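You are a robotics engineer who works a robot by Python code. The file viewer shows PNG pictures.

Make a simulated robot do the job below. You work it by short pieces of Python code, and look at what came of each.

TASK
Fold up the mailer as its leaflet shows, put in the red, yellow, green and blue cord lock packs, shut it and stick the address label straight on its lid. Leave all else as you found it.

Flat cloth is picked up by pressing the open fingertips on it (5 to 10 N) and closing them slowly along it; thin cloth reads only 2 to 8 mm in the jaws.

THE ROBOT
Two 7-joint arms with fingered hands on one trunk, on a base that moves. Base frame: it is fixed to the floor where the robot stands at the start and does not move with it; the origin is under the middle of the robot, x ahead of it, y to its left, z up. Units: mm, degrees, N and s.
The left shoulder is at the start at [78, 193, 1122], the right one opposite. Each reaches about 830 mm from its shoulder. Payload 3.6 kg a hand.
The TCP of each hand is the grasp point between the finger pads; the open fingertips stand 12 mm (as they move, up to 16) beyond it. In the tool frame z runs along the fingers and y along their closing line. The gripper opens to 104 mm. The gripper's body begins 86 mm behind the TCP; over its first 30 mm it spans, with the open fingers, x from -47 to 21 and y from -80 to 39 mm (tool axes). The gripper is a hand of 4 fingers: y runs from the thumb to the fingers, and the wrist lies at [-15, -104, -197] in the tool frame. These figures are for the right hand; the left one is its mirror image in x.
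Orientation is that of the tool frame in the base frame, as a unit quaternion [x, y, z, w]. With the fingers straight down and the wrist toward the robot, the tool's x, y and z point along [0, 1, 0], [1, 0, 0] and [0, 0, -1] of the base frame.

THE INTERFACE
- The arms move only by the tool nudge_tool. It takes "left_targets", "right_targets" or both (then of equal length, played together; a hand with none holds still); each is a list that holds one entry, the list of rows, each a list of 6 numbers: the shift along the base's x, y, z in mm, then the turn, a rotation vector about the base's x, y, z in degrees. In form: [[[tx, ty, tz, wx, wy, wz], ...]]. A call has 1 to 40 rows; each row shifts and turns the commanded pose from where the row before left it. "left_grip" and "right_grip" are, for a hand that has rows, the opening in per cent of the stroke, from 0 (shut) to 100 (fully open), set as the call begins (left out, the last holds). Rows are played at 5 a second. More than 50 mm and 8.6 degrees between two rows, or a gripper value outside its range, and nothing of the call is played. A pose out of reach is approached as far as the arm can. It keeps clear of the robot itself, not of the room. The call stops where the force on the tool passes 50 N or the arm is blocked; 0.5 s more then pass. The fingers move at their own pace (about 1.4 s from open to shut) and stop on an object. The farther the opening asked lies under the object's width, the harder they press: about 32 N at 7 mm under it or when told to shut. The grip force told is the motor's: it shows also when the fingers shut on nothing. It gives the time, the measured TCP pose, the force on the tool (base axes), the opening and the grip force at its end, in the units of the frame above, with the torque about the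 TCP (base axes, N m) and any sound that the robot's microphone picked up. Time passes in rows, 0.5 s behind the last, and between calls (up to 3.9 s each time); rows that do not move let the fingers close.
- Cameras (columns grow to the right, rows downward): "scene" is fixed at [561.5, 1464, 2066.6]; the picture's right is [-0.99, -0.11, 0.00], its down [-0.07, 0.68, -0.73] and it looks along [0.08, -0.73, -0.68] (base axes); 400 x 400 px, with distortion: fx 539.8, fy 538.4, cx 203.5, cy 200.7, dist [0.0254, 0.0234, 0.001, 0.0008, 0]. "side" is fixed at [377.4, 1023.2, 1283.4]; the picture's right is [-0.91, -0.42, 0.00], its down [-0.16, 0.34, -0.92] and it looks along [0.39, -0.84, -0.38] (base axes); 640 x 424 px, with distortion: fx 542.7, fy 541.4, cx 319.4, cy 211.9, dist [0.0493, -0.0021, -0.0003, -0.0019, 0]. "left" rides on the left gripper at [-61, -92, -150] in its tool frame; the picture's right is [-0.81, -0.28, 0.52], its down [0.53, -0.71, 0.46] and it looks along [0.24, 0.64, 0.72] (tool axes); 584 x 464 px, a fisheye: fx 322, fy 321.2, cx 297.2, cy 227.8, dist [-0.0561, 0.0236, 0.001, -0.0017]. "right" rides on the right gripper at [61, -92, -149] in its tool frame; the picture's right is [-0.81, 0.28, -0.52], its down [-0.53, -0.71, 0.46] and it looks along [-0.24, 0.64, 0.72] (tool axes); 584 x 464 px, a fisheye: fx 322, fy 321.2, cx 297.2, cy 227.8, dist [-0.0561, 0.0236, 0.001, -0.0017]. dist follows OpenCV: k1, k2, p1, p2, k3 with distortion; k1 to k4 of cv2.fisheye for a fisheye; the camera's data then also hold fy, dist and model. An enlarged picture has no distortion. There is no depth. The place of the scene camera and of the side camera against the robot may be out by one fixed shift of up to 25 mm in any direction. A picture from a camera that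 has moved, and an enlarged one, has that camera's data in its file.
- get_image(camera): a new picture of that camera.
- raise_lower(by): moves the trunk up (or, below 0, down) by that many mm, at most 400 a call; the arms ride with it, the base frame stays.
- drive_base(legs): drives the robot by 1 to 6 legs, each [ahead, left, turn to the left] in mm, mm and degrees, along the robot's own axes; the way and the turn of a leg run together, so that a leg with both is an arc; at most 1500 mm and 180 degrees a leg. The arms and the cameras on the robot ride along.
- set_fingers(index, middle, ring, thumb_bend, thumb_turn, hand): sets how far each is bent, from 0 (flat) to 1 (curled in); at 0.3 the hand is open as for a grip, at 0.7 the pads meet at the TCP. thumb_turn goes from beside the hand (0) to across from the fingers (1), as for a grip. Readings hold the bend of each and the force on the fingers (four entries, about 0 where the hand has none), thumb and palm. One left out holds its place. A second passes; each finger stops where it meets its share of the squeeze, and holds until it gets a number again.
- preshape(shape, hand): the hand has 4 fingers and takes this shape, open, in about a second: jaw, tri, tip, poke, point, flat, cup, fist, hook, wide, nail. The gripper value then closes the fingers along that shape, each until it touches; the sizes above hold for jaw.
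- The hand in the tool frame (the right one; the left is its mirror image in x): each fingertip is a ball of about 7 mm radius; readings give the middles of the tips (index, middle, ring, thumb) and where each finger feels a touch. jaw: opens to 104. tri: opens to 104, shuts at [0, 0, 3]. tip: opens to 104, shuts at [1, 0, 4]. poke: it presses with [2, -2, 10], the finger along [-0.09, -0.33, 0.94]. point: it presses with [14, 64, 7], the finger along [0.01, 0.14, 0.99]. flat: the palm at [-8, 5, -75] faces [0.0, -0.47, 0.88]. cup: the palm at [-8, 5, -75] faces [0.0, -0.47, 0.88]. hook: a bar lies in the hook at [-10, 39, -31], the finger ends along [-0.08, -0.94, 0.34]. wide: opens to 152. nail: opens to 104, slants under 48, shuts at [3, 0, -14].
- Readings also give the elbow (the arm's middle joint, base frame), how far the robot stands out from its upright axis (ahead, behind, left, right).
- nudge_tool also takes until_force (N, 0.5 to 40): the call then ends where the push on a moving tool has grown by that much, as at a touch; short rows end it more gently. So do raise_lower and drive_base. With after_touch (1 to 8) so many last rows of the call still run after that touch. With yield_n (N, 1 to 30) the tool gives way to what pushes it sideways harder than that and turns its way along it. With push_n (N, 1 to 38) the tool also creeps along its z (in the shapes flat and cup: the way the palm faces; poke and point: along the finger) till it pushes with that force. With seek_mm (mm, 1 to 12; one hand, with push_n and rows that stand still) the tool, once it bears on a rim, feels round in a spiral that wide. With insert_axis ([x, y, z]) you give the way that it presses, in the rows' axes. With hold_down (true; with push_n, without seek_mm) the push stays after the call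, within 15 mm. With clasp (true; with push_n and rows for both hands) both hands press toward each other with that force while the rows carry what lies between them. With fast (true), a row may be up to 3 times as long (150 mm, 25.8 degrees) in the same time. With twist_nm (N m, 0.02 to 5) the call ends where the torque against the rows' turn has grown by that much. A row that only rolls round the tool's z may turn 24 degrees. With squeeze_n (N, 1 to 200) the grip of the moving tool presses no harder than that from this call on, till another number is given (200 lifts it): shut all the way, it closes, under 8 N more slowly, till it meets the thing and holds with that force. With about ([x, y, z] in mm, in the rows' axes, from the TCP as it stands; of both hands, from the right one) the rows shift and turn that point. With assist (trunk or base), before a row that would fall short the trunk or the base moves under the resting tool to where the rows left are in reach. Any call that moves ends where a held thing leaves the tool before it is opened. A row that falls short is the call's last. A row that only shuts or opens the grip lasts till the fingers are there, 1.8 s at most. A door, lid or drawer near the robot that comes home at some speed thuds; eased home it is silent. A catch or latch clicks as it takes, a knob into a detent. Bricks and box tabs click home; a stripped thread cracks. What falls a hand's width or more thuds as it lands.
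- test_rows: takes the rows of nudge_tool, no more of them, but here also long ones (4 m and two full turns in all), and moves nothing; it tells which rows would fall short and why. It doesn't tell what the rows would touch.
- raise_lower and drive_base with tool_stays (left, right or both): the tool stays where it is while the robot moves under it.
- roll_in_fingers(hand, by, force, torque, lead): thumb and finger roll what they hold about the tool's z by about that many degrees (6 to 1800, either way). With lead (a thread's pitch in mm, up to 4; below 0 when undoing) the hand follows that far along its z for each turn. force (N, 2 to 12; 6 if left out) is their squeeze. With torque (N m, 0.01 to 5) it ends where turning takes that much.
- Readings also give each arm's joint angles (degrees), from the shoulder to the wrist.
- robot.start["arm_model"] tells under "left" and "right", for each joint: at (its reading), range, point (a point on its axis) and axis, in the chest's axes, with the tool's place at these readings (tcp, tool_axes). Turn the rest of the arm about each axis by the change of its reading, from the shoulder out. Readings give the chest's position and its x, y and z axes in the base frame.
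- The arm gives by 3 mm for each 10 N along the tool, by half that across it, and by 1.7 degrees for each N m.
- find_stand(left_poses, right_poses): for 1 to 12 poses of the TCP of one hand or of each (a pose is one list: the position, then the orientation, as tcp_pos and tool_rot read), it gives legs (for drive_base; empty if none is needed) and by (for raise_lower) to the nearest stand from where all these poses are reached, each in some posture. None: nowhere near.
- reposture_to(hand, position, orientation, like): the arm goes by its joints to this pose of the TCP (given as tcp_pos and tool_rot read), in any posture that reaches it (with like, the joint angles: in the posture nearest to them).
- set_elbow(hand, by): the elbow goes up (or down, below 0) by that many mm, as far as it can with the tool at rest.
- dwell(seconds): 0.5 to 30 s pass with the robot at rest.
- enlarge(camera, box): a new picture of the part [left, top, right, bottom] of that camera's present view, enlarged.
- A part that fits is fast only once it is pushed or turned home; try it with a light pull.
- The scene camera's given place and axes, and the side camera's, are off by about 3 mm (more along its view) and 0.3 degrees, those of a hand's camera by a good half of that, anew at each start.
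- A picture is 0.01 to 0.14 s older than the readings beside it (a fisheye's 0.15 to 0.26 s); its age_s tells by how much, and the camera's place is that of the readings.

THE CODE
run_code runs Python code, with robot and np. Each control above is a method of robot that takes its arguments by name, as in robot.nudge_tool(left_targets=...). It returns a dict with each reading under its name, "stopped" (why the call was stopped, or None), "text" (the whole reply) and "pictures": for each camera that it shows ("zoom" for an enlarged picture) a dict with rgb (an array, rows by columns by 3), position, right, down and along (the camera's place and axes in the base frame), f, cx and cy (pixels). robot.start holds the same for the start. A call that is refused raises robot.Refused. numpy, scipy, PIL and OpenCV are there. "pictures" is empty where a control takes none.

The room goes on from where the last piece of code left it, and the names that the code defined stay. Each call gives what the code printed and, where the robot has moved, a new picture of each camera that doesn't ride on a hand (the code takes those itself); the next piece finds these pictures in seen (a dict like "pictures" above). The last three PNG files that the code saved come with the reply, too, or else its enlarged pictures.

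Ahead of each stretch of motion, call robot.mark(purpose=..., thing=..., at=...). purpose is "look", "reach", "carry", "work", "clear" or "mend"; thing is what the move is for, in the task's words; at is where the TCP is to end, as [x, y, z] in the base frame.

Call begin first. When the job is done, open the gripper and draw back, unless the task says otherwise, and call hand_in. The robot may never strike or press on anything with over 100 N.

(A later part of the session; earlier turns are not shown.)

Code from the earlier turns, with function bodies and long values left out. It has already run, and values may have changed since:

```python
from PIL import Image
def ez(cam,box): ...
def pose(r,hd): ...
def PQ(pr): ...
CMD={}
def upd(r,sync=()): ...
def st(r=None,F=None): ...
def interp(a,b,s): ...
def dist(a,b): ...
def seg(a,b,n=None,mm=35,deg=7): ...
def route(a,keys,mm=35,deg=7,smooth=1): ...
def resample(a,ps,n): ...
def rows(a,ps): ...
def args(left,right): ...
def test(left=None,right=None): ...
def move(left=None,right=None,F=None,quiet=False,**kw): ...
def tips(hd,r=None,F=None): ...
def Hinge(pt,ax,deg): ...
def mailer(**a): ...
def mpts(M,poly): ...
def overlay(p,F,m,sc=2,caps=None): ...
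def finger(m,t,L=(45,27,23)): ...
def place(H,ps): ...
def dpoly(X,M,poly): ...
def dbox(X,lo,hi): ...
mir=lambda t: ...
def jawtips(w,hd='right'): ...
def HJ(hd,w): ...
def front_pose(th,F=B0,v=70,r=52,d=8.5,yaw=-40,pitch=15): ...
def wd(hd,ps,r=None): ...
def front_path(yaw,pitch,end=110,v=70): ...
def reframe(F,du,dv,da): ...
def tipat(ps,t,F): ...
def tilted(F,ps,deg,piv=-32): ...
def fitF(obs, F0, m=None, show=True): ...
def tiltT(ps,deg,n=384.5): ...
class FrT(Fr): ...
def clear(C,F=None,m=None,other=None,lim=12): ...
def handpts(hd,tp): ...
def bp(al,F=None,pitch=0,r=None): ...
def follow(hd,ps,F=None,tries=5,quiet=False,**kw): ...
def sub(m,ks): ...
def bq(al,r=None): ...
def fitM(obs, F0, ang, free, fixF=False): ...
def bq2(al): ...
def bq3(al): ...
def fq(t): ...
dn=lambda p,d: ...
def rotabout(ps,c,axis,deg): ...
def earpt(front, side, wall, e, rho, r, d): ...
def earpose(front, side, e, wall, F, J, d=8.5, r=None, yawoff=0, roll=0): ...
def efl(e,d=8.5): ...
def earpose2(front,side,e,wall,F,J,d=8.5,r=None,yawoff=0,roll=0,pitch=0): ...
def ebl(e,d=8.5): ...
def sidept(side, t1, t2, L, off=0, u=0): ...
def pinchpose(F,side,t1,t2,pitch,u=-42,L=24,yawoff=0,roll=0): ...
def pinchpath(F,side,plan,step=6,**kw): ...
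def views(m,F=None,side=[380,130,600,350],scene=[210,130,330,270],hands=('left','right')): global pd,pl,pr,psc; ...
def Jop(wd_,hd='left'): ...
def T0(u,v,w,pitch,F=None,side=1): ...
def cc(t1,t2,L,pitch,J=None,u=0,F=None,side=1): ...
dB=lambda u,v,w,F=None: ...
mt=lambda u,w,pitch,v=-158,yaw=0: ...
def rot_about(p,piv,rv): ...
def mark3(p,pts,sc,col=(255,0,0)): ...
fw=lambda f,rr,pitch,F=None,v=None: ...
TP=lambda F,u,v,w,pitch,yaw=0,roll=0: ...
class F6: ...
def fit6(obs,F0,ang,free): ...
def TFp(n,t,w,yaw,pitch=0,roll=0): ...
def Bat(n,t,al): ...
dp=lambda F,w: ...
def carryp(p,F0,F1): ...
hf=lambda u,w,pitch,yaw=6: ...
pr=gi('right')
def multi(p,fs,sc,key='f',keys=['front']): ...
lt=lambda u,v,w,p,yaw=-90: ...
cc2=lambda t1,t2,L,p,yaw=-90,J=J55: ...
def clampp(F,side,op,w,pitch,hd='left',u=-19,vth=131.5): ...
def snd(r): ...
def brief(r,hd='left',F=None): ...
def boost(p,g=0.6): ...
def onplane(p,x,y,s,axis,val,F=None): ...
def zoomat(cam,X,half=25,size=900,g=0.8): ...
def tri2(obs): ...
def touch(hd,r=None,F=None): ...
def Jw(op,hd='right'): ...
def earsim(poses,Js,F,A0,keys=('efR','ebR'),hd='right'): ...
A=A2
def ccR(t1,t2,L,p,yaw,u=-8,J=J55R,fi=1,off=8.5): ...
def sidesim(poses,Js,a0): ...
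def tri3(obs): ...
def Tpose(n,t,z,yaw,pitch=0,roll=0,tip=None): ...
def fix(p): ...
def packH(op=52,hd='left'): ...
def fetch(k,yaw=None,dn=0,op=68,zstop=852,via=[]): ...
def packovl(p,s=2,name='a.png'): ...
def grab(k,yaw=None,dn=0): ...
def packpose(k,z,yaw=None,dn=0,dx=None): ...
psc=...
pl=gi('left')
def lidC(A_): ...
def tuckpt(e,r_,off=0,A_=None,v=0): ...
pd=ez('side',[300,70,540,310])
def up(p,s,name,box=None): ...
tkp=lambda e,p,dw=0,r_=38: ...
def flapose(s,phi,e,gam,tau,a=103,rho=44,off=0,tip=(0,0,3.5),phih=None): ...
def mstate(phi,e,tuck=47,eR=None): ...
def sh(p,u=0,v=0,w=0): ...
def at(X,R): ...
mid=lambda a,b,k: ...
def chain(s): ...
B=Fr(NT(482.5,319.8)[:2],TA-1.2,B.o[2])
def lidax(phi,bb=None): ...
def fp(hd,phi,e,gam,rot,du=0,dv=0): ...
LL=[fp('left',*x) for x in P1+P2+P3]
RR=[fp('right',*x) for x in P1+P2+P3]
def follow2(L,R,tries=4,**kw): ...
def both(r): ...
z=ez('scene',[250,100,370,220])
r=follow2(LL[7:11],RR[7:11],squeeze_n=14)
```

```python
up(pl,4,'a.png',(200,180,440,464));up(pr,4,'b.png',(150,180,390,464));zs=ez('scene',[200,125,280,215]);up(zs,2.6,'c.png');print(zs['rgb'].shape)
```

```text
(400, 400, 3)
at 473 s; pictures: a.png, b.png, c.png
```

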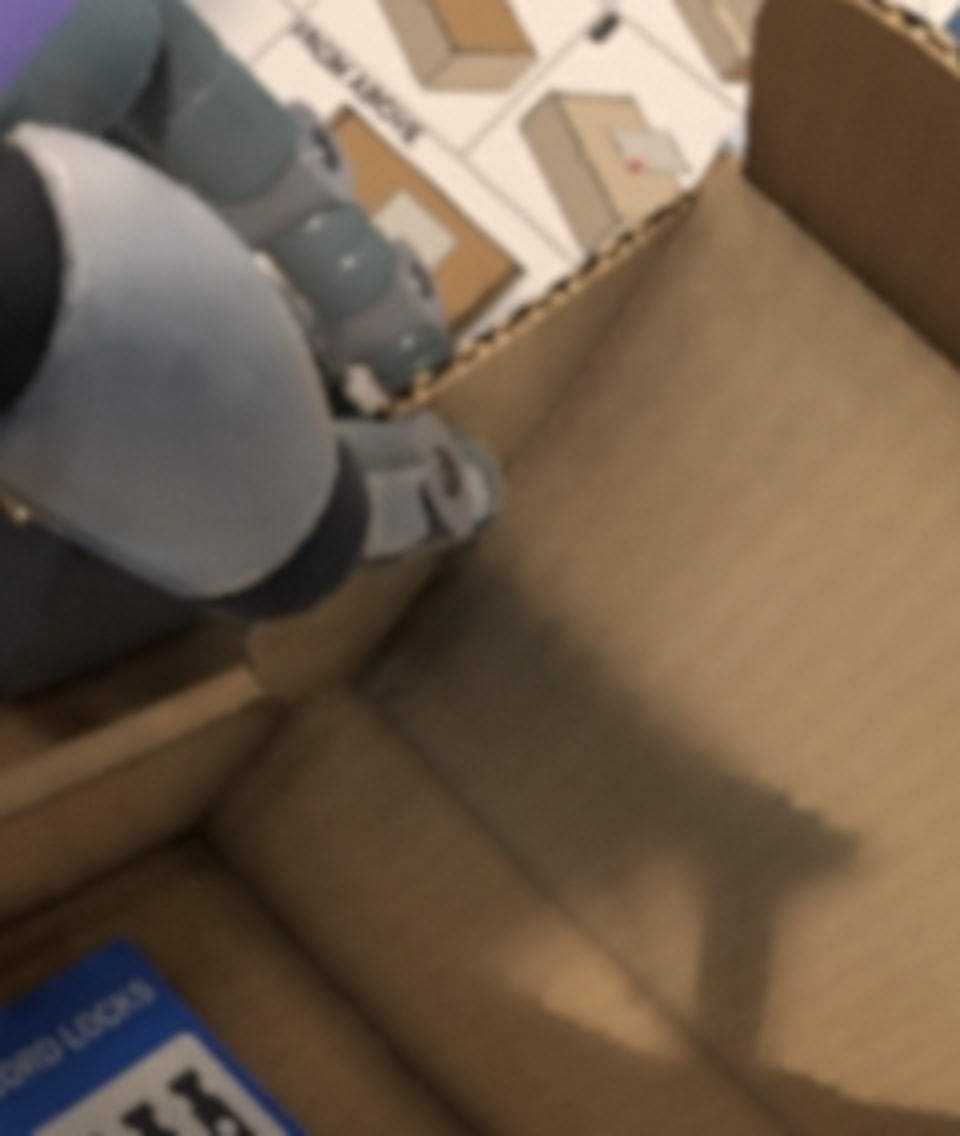

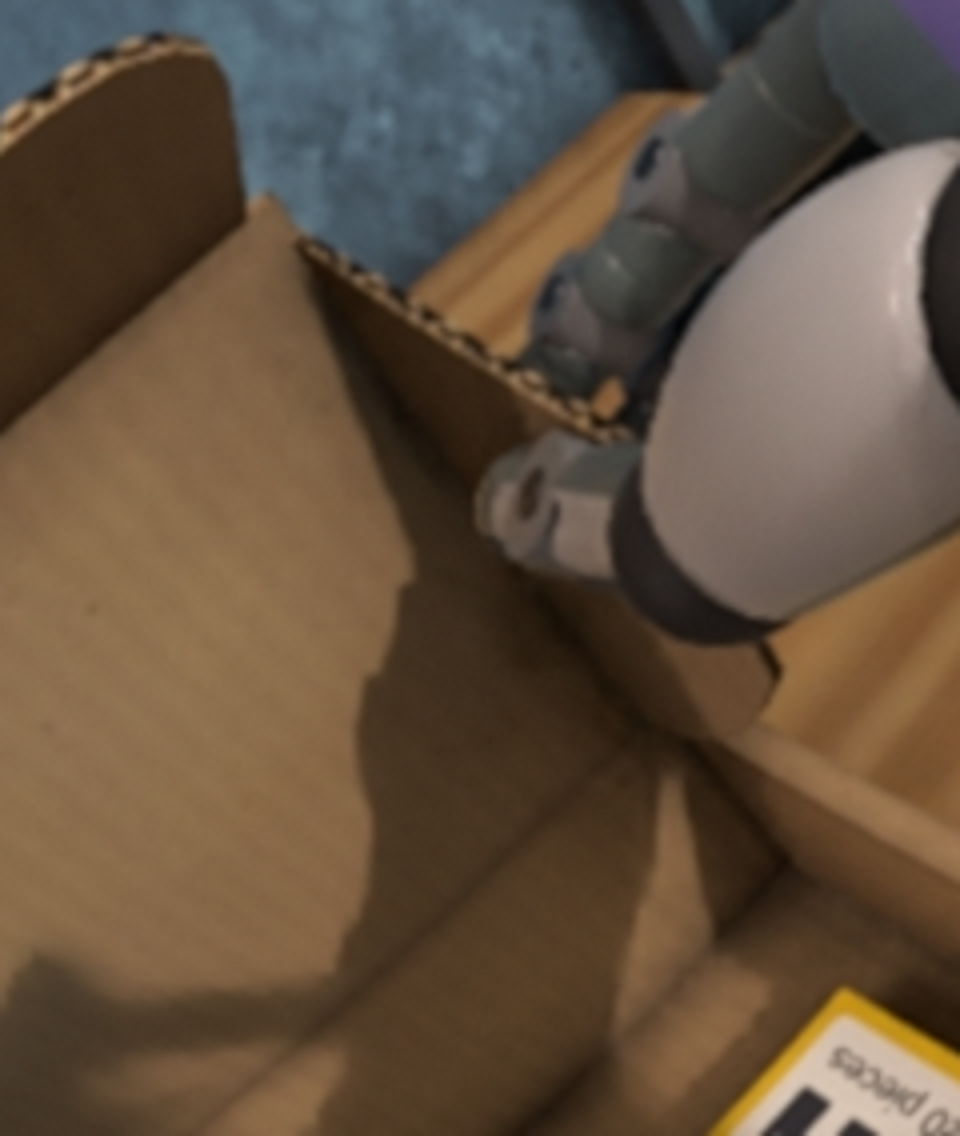

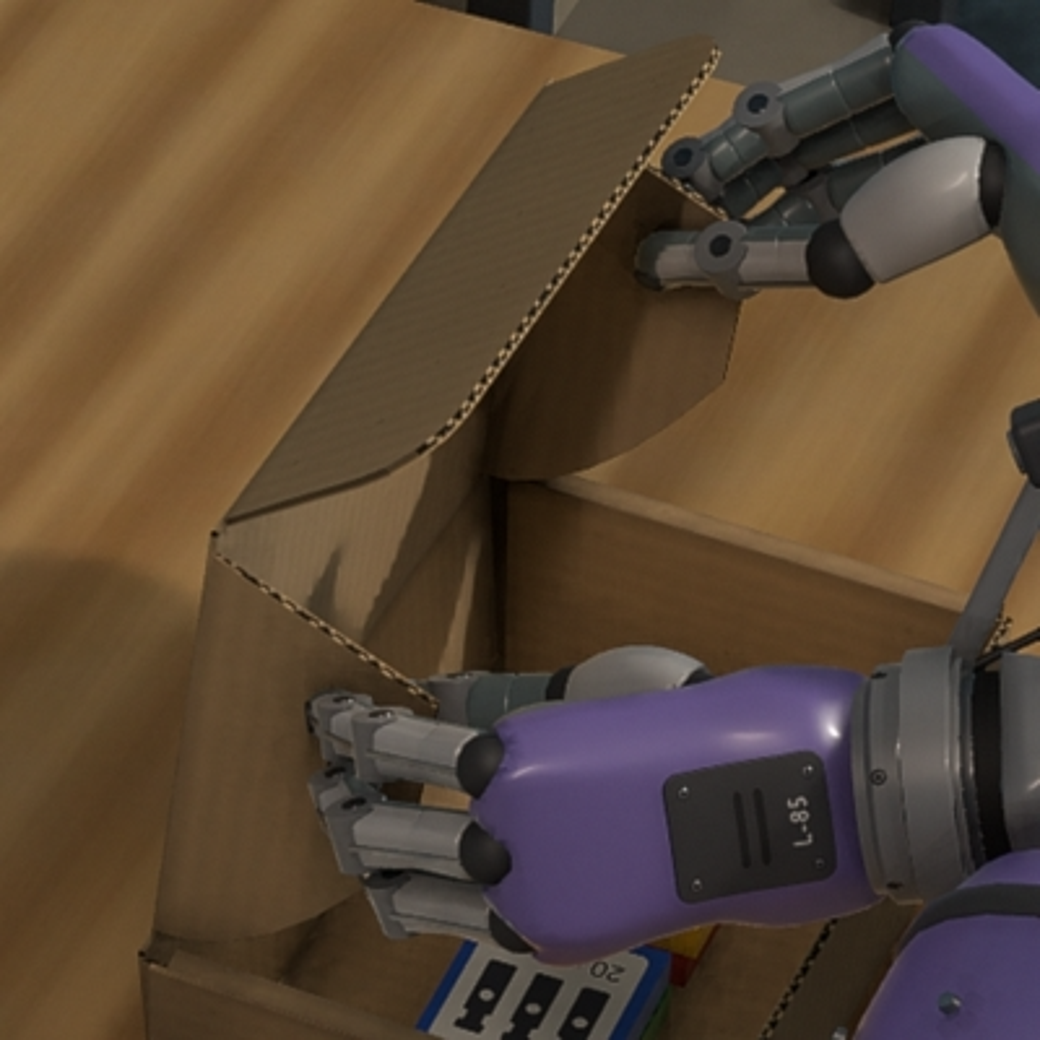

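```python
P3=[(78,101,64,16.5),(73,103,64,17),(68,103,64,17),(62,103,64,17)]
LL=[sh(fp('left',*x),0,0,1) for x in P3];RR=[fp('right',*x) for x in P3]
print(robot.test_rows(**args(LL,RR)[0])['text'][:30])
robot.mark(purpose='work',thing="mailer's lid",at=LL[-1][0].tolist())
r=follow2(LL,RR);both(r)
views(mstate(63,96),B,scene=[170,80,320,230],side=[300,50,540,290])
```

```text
every row is in reach
left fin
None w 0.0 F [-2.3  8.1  6.9] ff [18.5, 4.6, 0.1, 0.0, 14.9, 0.0] [[3.0, 114.0, 155.0], [-4.0, 114.0, 137.0], [-16.0, 116.0, 126.0], [-8.0, 99.0, 147.0]] []
   T [-0.1 -0.2  0.3] err [ 0.4 -5.  -2.7] [[3.1, 109.6, 155.7], [-0.6, 108.4, 138.5], None, [-15.0, 104.3, 149.5]]
None w 0.5 F [-2.7 -9.2  5.4] ff [17.5, 4.1, 0.0, 0.1, 12.8, 0.0] [[4.0, -112.0, 162.0], [-3.0, -114.0, 145.0], [-13.0, -118.0, 132.0], [-6.0, -101.0, 154.0]] []
   T [ 0.  -0.1 -0.3] err [ 2.5  3.3 -4.7] [[4.3, -108.1, 160.9], [-1.4, -108.7, 145.2], None, [-7.0, -105.8, 153.2]]
at 474 s; pictures: scene, side, a.png, b.png, c.png
```

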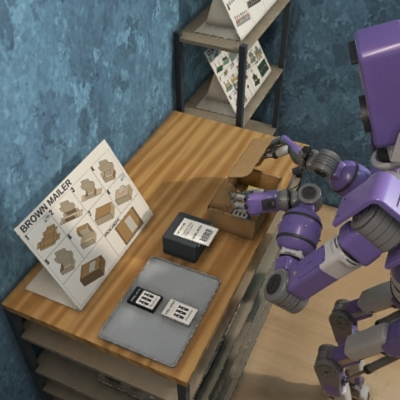

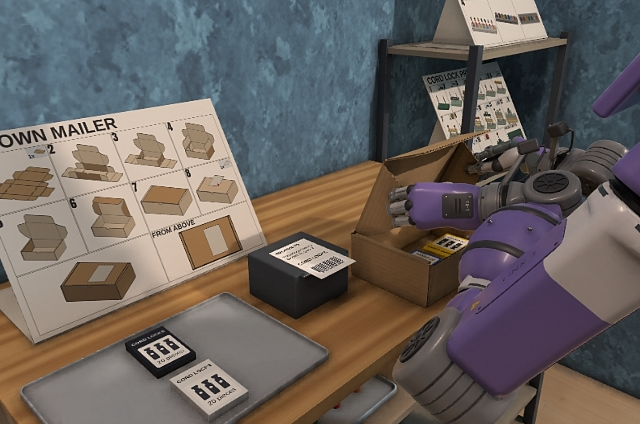

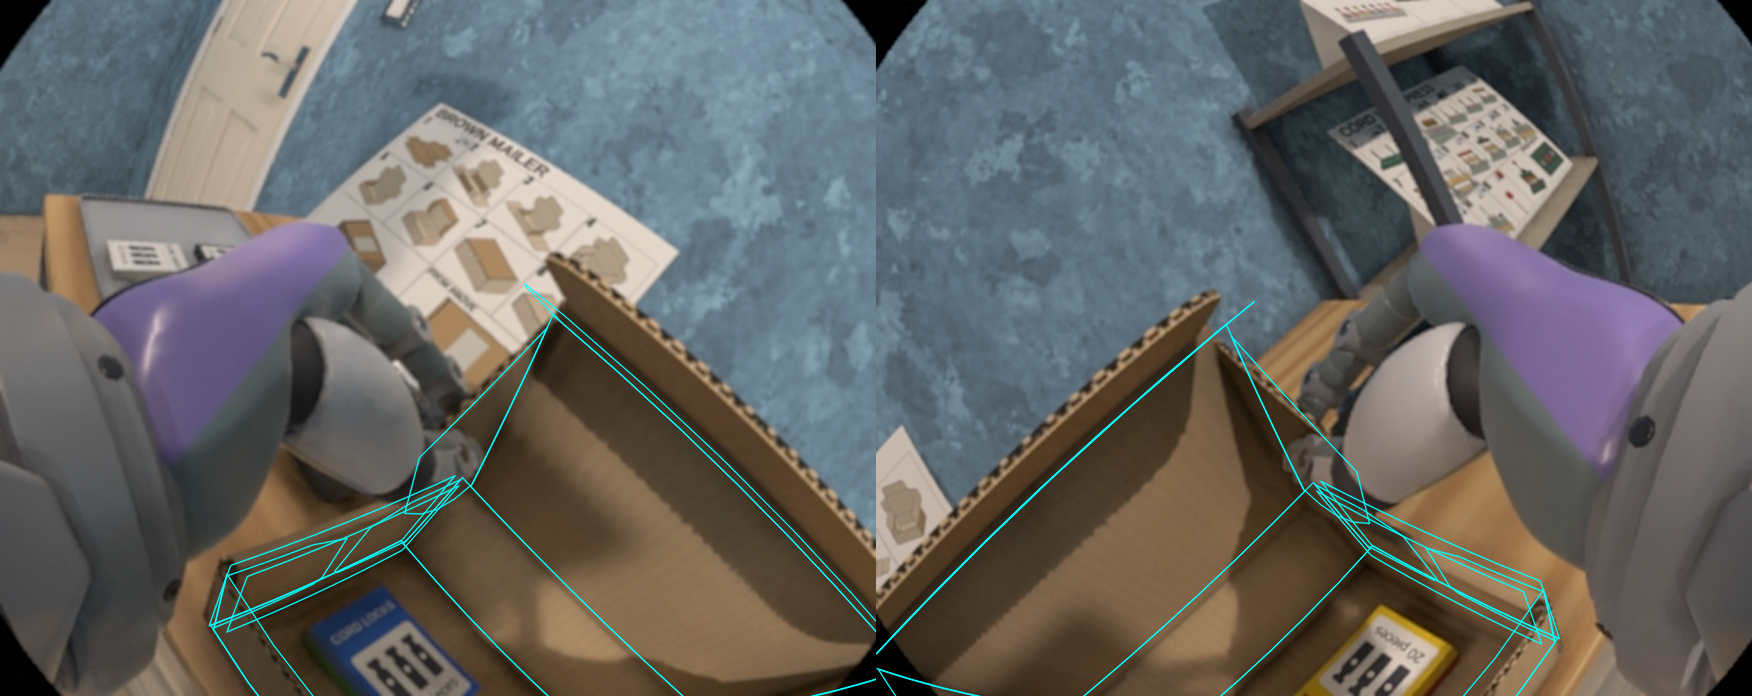

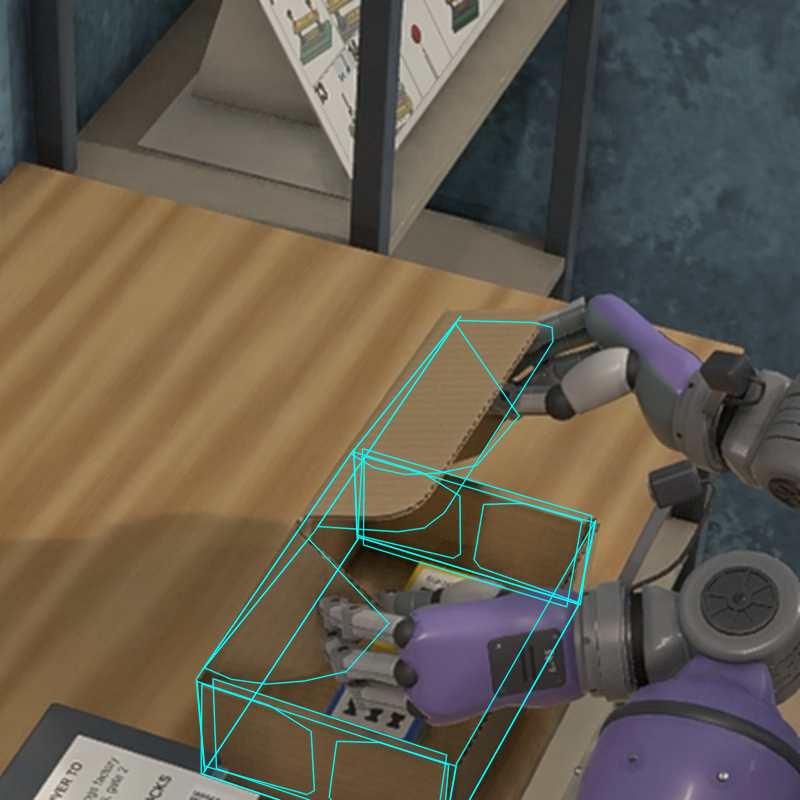

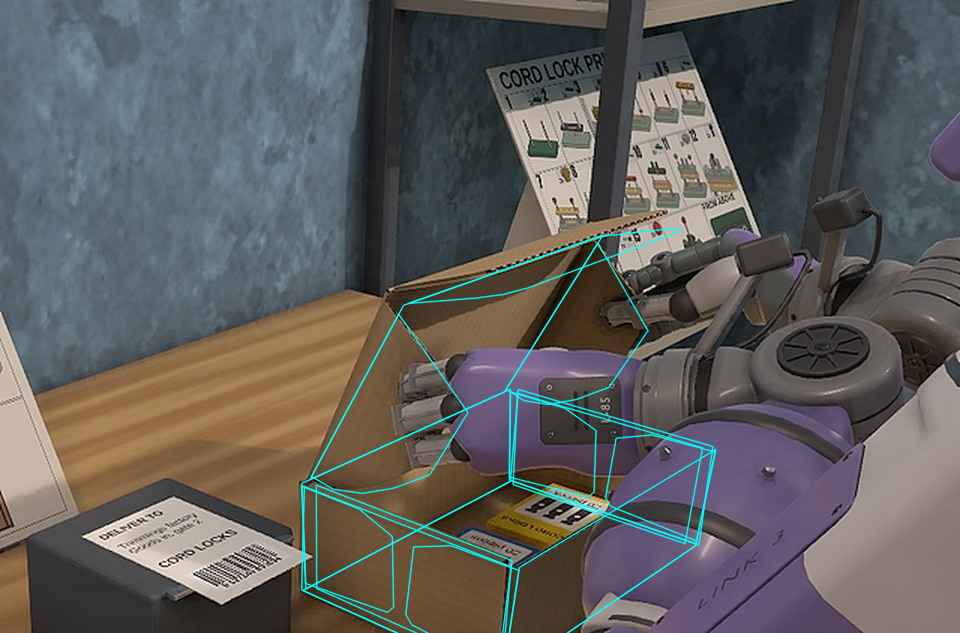

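```python
up(pl,4,'a.png',(160,200,400,440));up(pr,4,'b.png',(190,200,430,440));zs=ez('scene',[205,150,285,225]);zd=ez('side',[340,150,500,290])
im=Image.new('RGB',(1800,800));im.paste(Image.fromarray(zs['rgb']).resize((800,800),Image.BICUBIC),(0,0));im.paste(Image.fromarray(zd['rgb']).resize((960,633),Image.BICUBIC),(820,0));im.save('c.png')
```

```text
at 474 s; pictures: a.png, b.png, c.png
```

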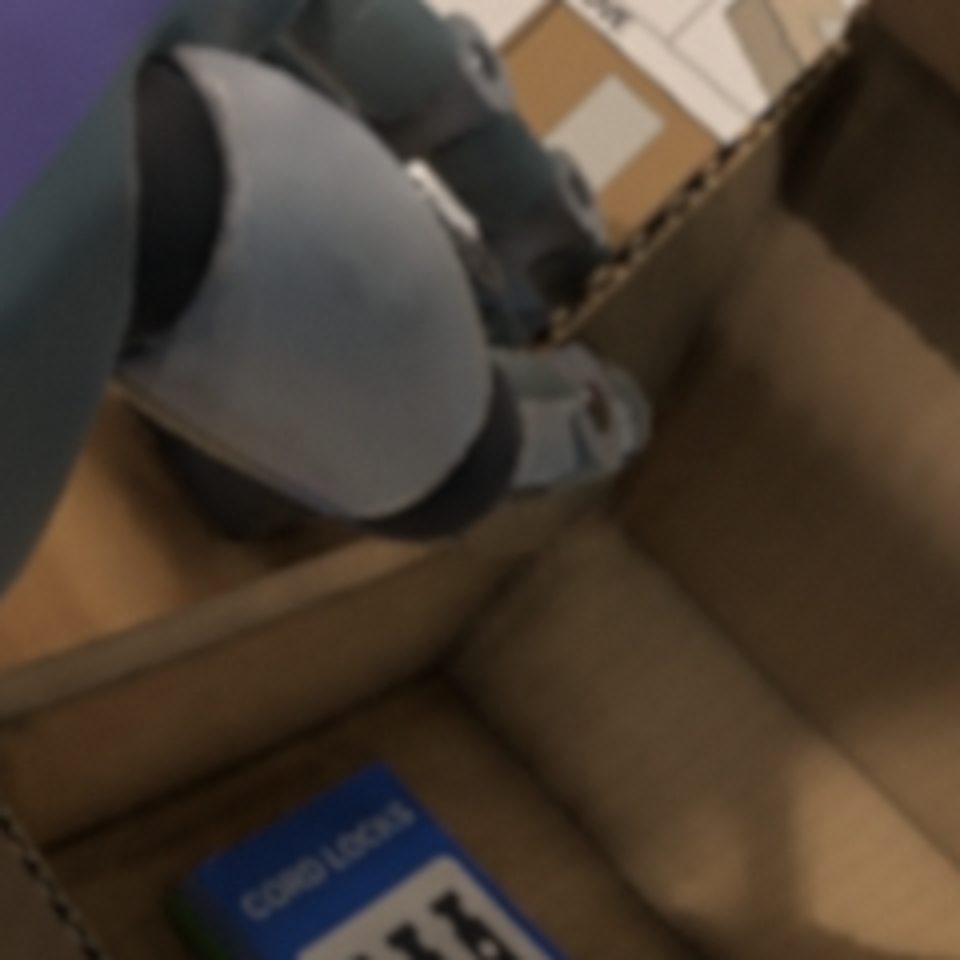

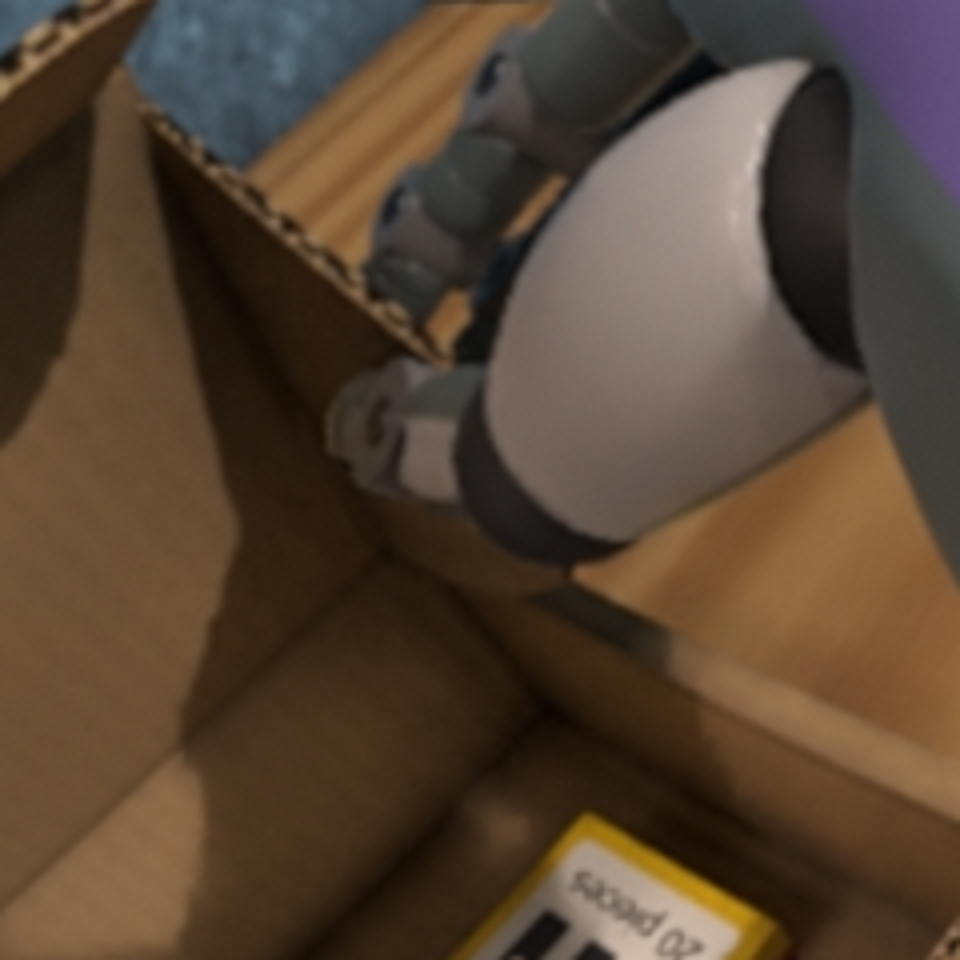

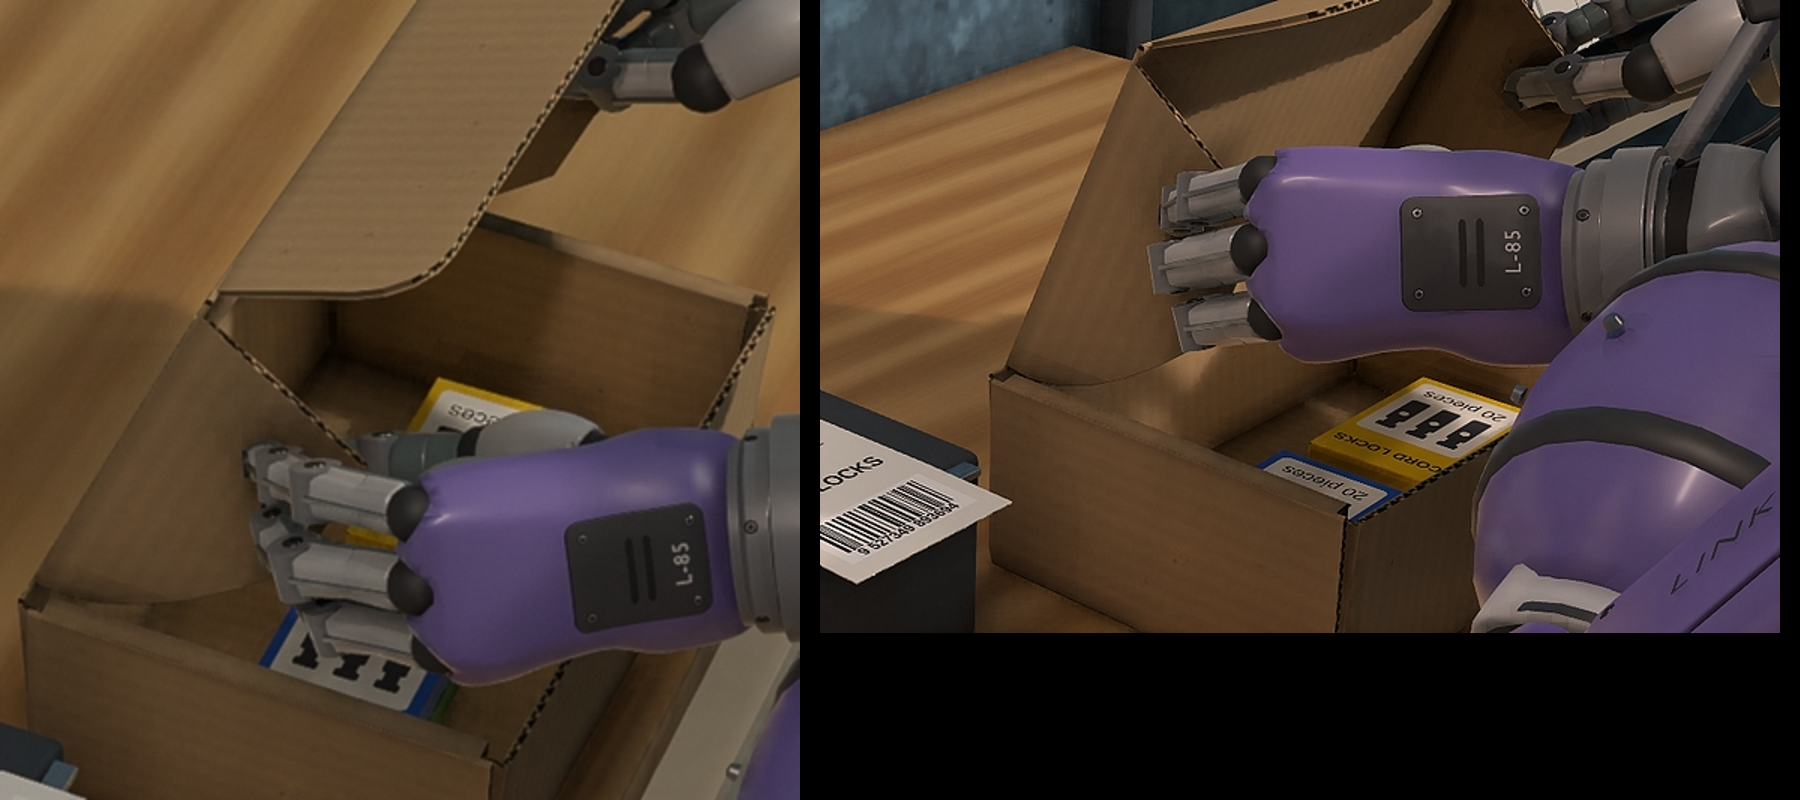

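```python
P4=[(56,103,64,17),(51,103,64,17),(46,103,64,17),(42,103,64,17)]
LL=[sh(fp('left',*x),0,0,1) for x in P4];RR=[fp('right',*x) for x in P4]
print(robot.test_rows(**args(LL,RR)[0])['text'][:30])
r=follow2(LL,RR);both(r)
views(mstate(47,96,44),B,scene=[170,80,320,230],side=[300,50,540,290])
```

```text
every row is in reach
left fin
None w 0.0 F [-1.   7.9  3. ] ff [16.6, 3.3, 0.1, 0.1, 12.8, 0.1] [[-14.0, 114.0, 121.0], [-22.0, 112.0, 103.0], [-34.0, 114.0, 92.0], [-26.0, 98.0, 112.0]] []
   T [-0.1 -0.2  0.3] err [-0.1 -3.1 -2.7] [[-13.7, 108.4, 122.5], [-18.7, 106.8, 104.5], None, [-31.5, 103.0, 113.0]]
None w 0.5 F [-3.5 -7.   4. ] ff [16.1, 3.3, 0.1, 0.0, 12.6, 0.0] [[-14.0, -111.0, 128.0], [-22.0, -113.0, 111.0], [-32.0, -117.0, 98.0], [-26.0, -99.0, 120.0]] []
   T [ 0.1 -0.2 -0.2] err [ 0.5  2.1 -4. ] [[-15.4, -107.1, 127.3], [-19.3, -106.3, 111.7], None, [-28.3, -104.8, 119.8]]
at 476 s; pictures: scene, side, a.png, b.png, c.png
```

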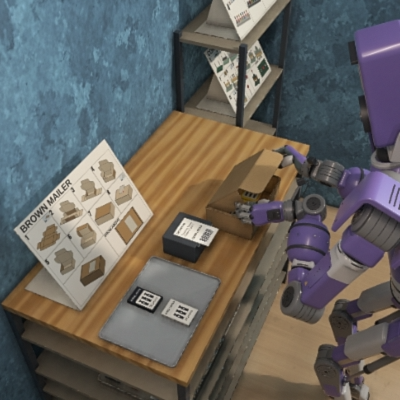

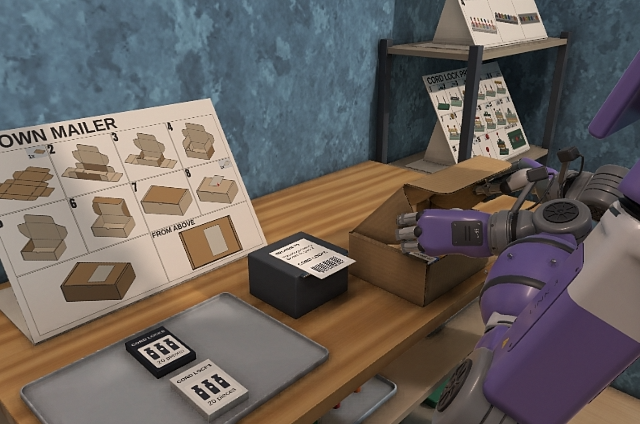

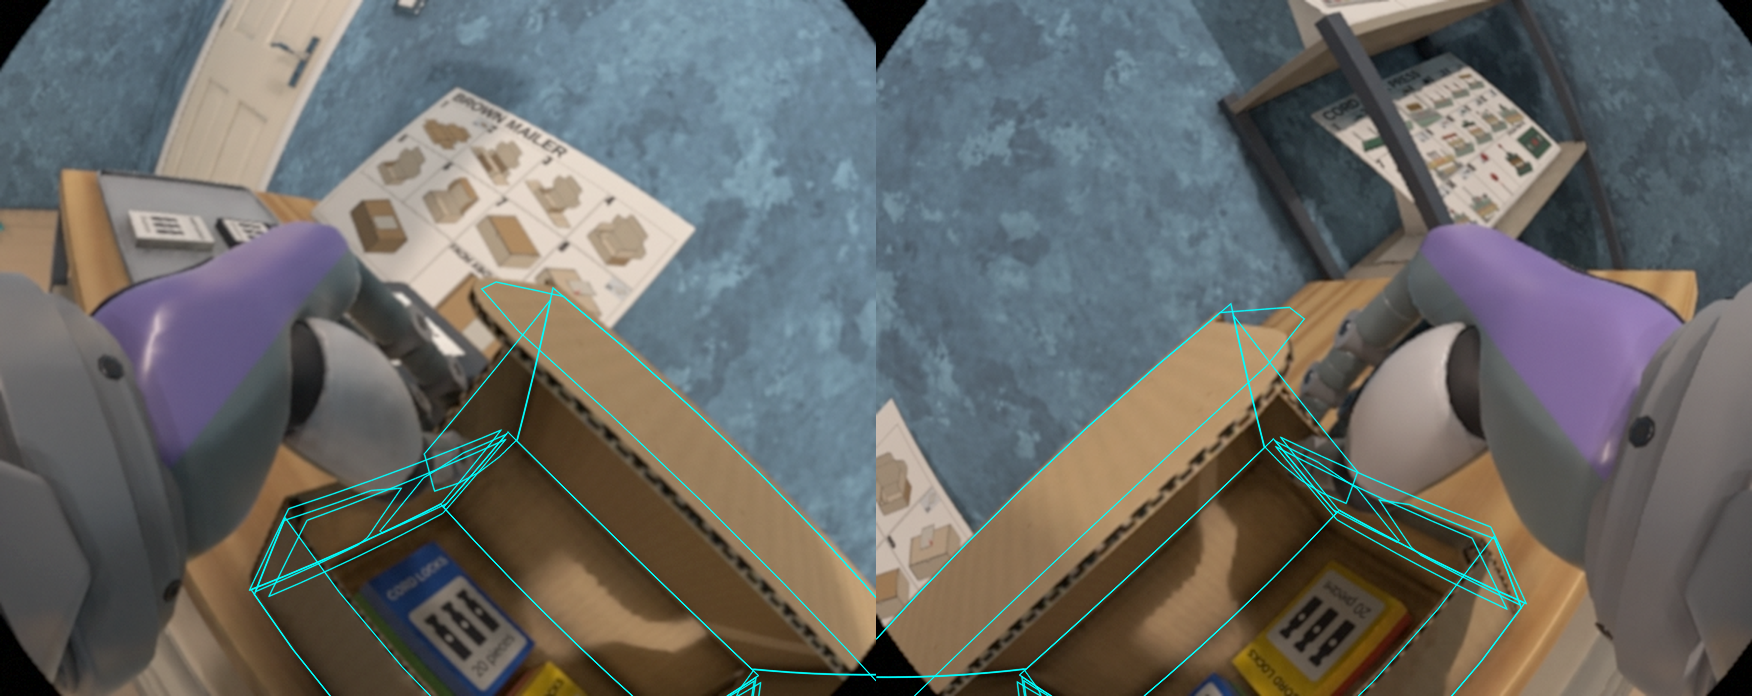

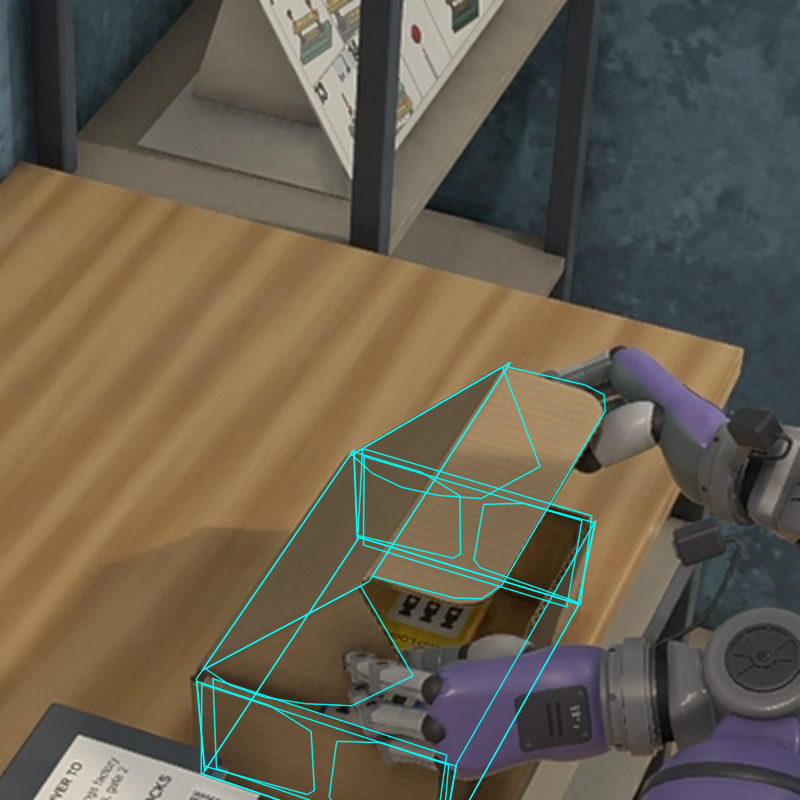

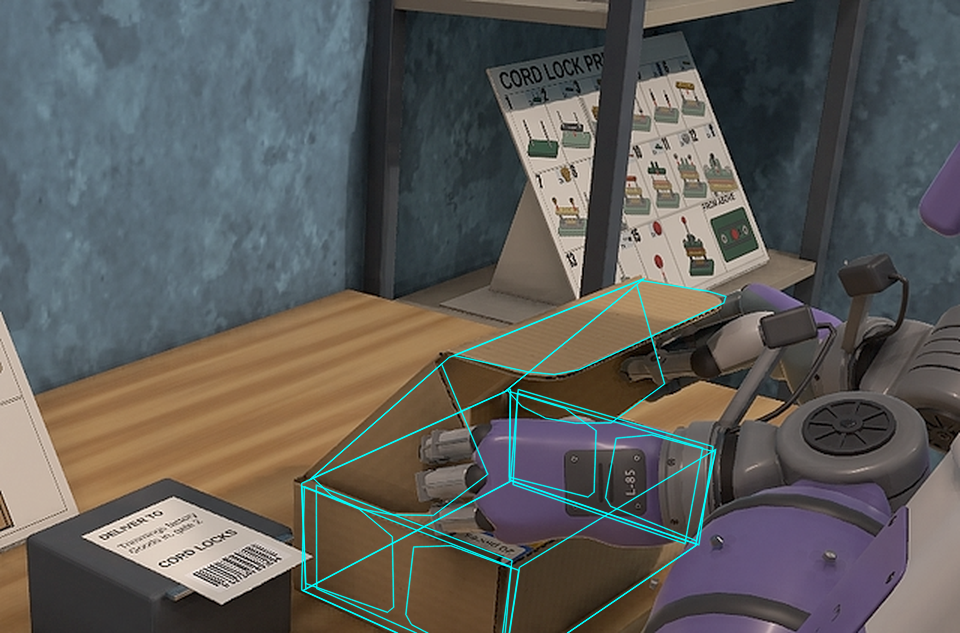

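```python
up(psc,3,'a.png');up(pd,2,'b.png')
im=Image.new('RGB',(1752,696));im.paste(Image.fromarray(pl['rgb']).resize((876,696),Image.BICUBIC),(0,0));im.paste(Image.fromarray(pr['rgb']).resize((876,696),Image.BICUBIC),(876,0));im.save('c.png')
```

```text
at 476 s; pictures: a.png, b.png, c.png
```

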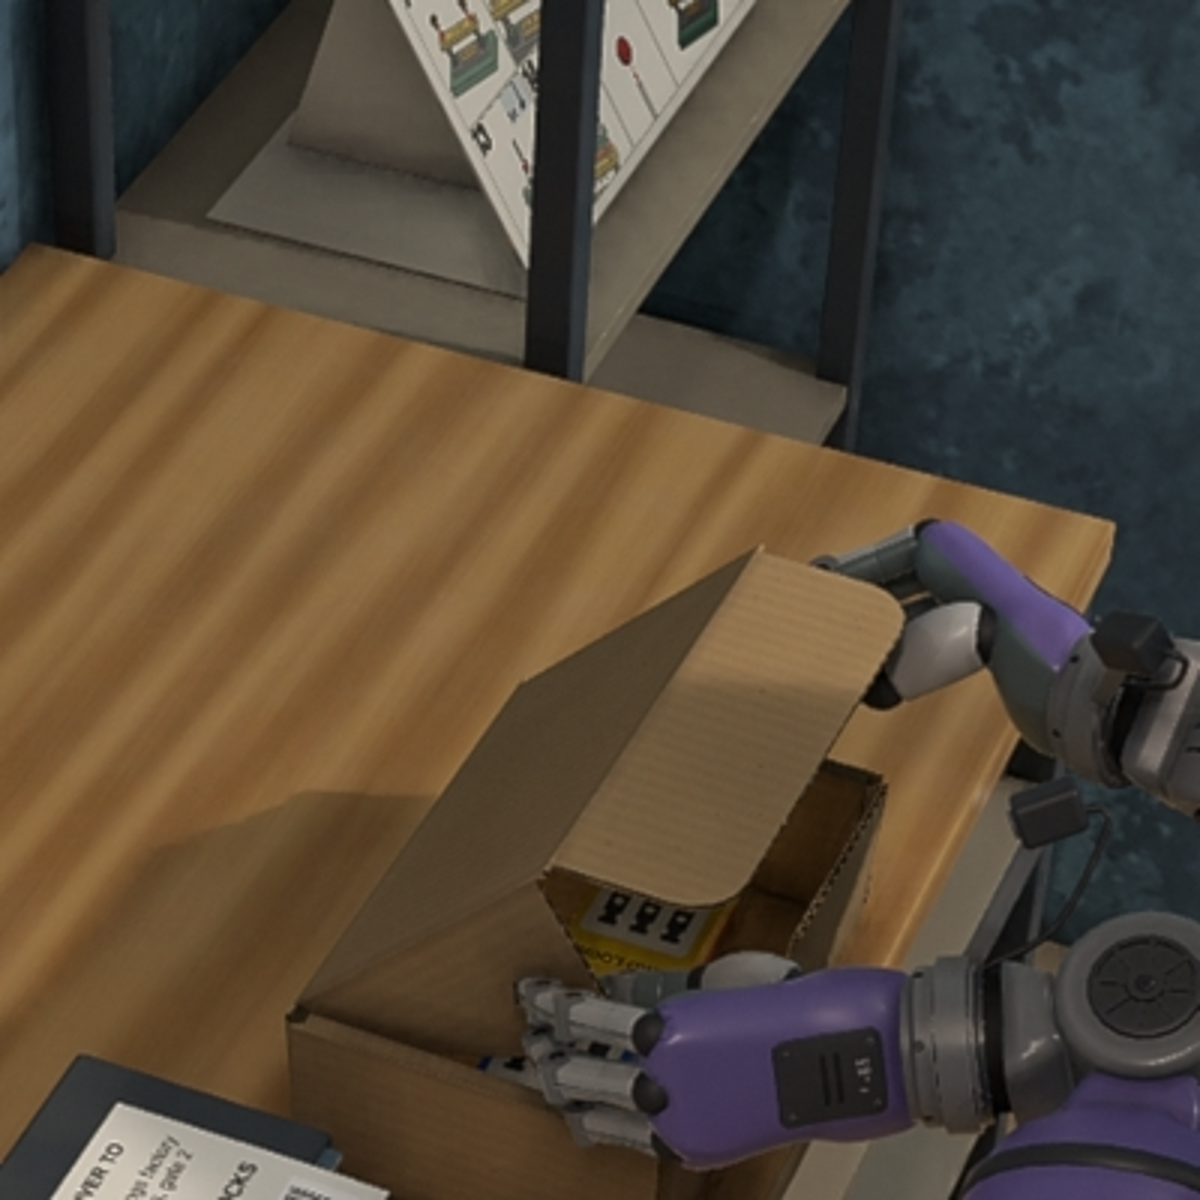

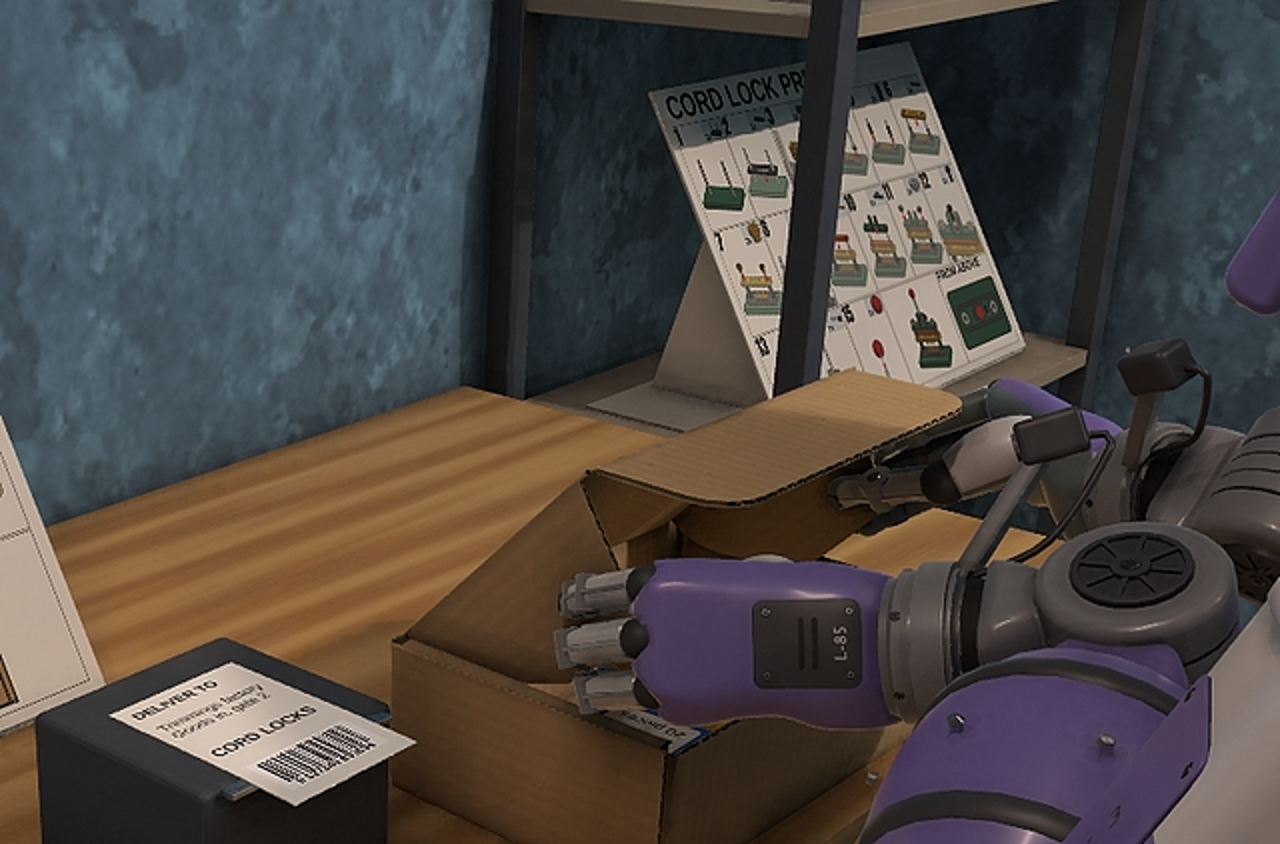

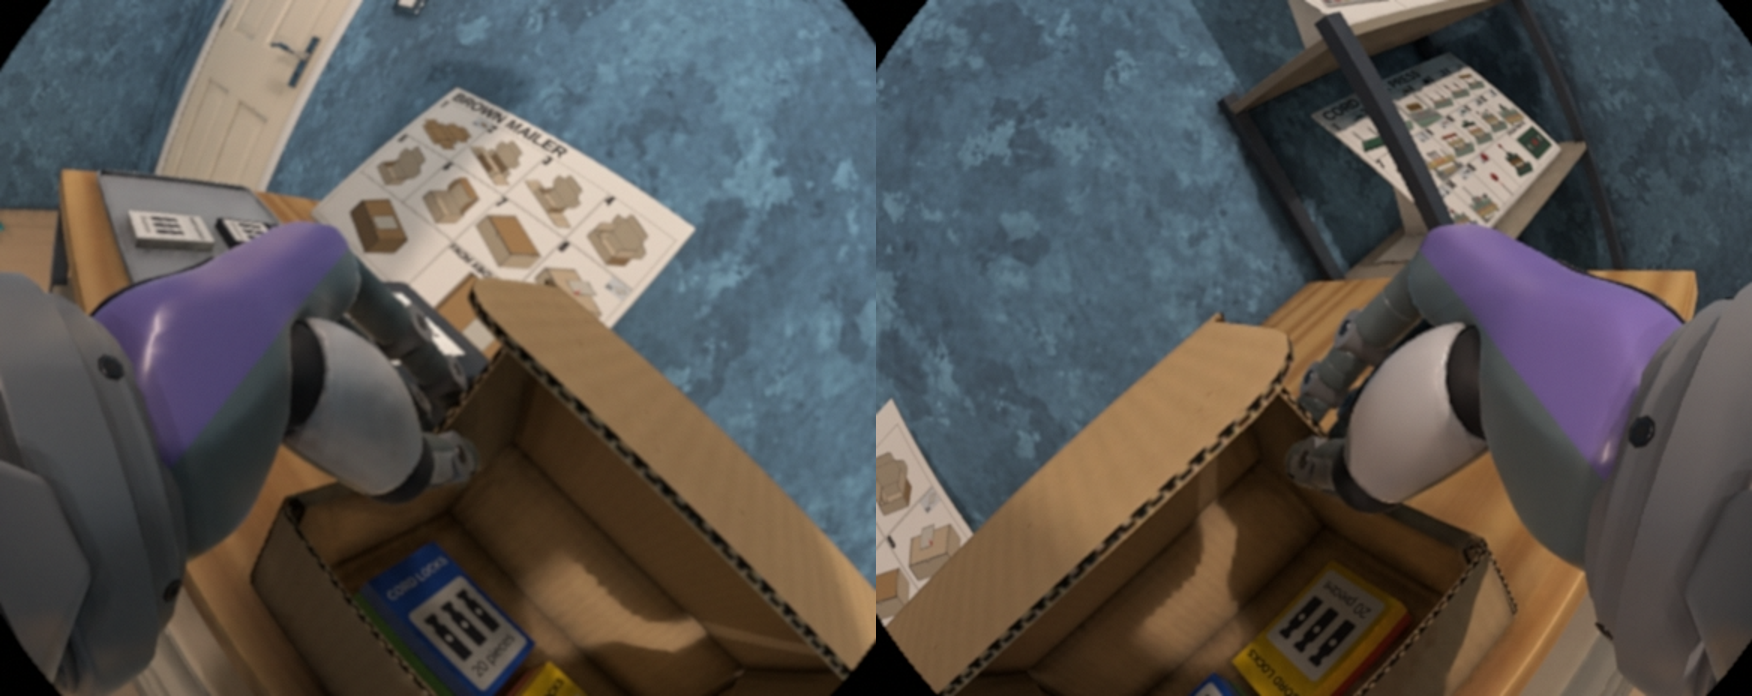

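```python
pts={'Ltop':((psc,547,870,3),(pd,588,471,2)),'Rtop':((psc,761,547,3),(pd,850,369,2),(pr,1217-876,316,1.5)),'hL':((psc,300,1008,3),(pd,408,634,2),(pl,515,447,1.5)),'hR':((psc,523,683,3),(pr,1258-876,462,1.5)),
'FL':((pd,668,752,2),(pl,283,504,1.5)),'FR':((psc,886,786,3),(pr,1487-876,548,1.5))}
for nm,o_ in pts.items():print(nm,tri2(o_).round(1))
obs=[(psc,547,870,3,'lid',(303,111)),(pd,588,471,2,'lid',(303,111)),(psc,761,547,3,'lid',(303,-111)),(pd,850,369,2,'lid',(303,-111)),(pr,341,316,1.5,'lid',(303,-111)),
(psc,300,1008,3,'back',(154,111)),(pd,408,634,2,'back',(154,111)),(pl,515,447,1.5,'back',(152,110)),(psc,523,683,3,'back',(154,-111)),(pr,382,462,1.5,'back',(152,-110)),
(pd,668,752,2,'front',(-153,120)),(pl,283,504,1.5,'front',(-153,120)),(psc,886,786,3,'front',(-153,-120)),(pr,611,548,1.5,'front',(-153,-120)),(pl,251,580,1.5,'base',(-79,122)),(pr,641,608,1.5,'base',(-79,-122)),(pd,392,783,2,'base',(78,123)),
(psc,733,900,3,'tuck',(367,98)),(pd,735,503,2,'tuck',(367,98)),(psc,900,606,3,'tuck',(367,-98)),(pd,960,400,2,'tuck',(367,-98))]
F1,A1=fitM(obs,B,dict(A,lid=45,dL=95,dR=95,tuck=45),['b','f','lid','tuck'])
m1=mailer(**A1);print('phi',180-A1['b']-A1['lid'])
im=Image.new('RGB',(1752,696));im.paste(overlay(pl,F1,m1,1.5),(0,0));im.paste(overlay(pr,F1,m1,1.5),(876,0));im.save('a.png')
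overlay(pd,F1,m1,1.5).save('c.png');overlay(psc,F1,m1,2).save('b.png')
```

```text
Ltop [-17.3 115.5 185.7]
Rtop [ -18.2 -105.1  183.3]
hL [ 85.3 109.6  71. ]
hR [  79.2 -103.4   75.2]
FL [-75.9 125.4  73.5]
FR [ -80.9 -114.4   72.5]
frame n,t [486.3 324.3] ang -1.7 {'f': 85.7, 'b': 88.5, 'dL': 95.0, 'ebL': 90.0, 'efL': 90.0, 'ebR': 90.0, 'sL': 90.0, 'iL': 180.0, 'sR': 90.0, 'efR': 90.0, 'iR': 180.0, 'lid': 43.7, 'tuck': 46.6, 'dR': 95.0} res [1.1 0.9 1.6 2.8 3.9 1.4 1.6 6.5 1.5 5.8 3.9 1.5 1.  2.8 0.9 1.2 2.6 4.1 1.1 1.8 1.8]
phi 47.79437845617735
at 476 s; pictures: a.png, c.png, b.png
```

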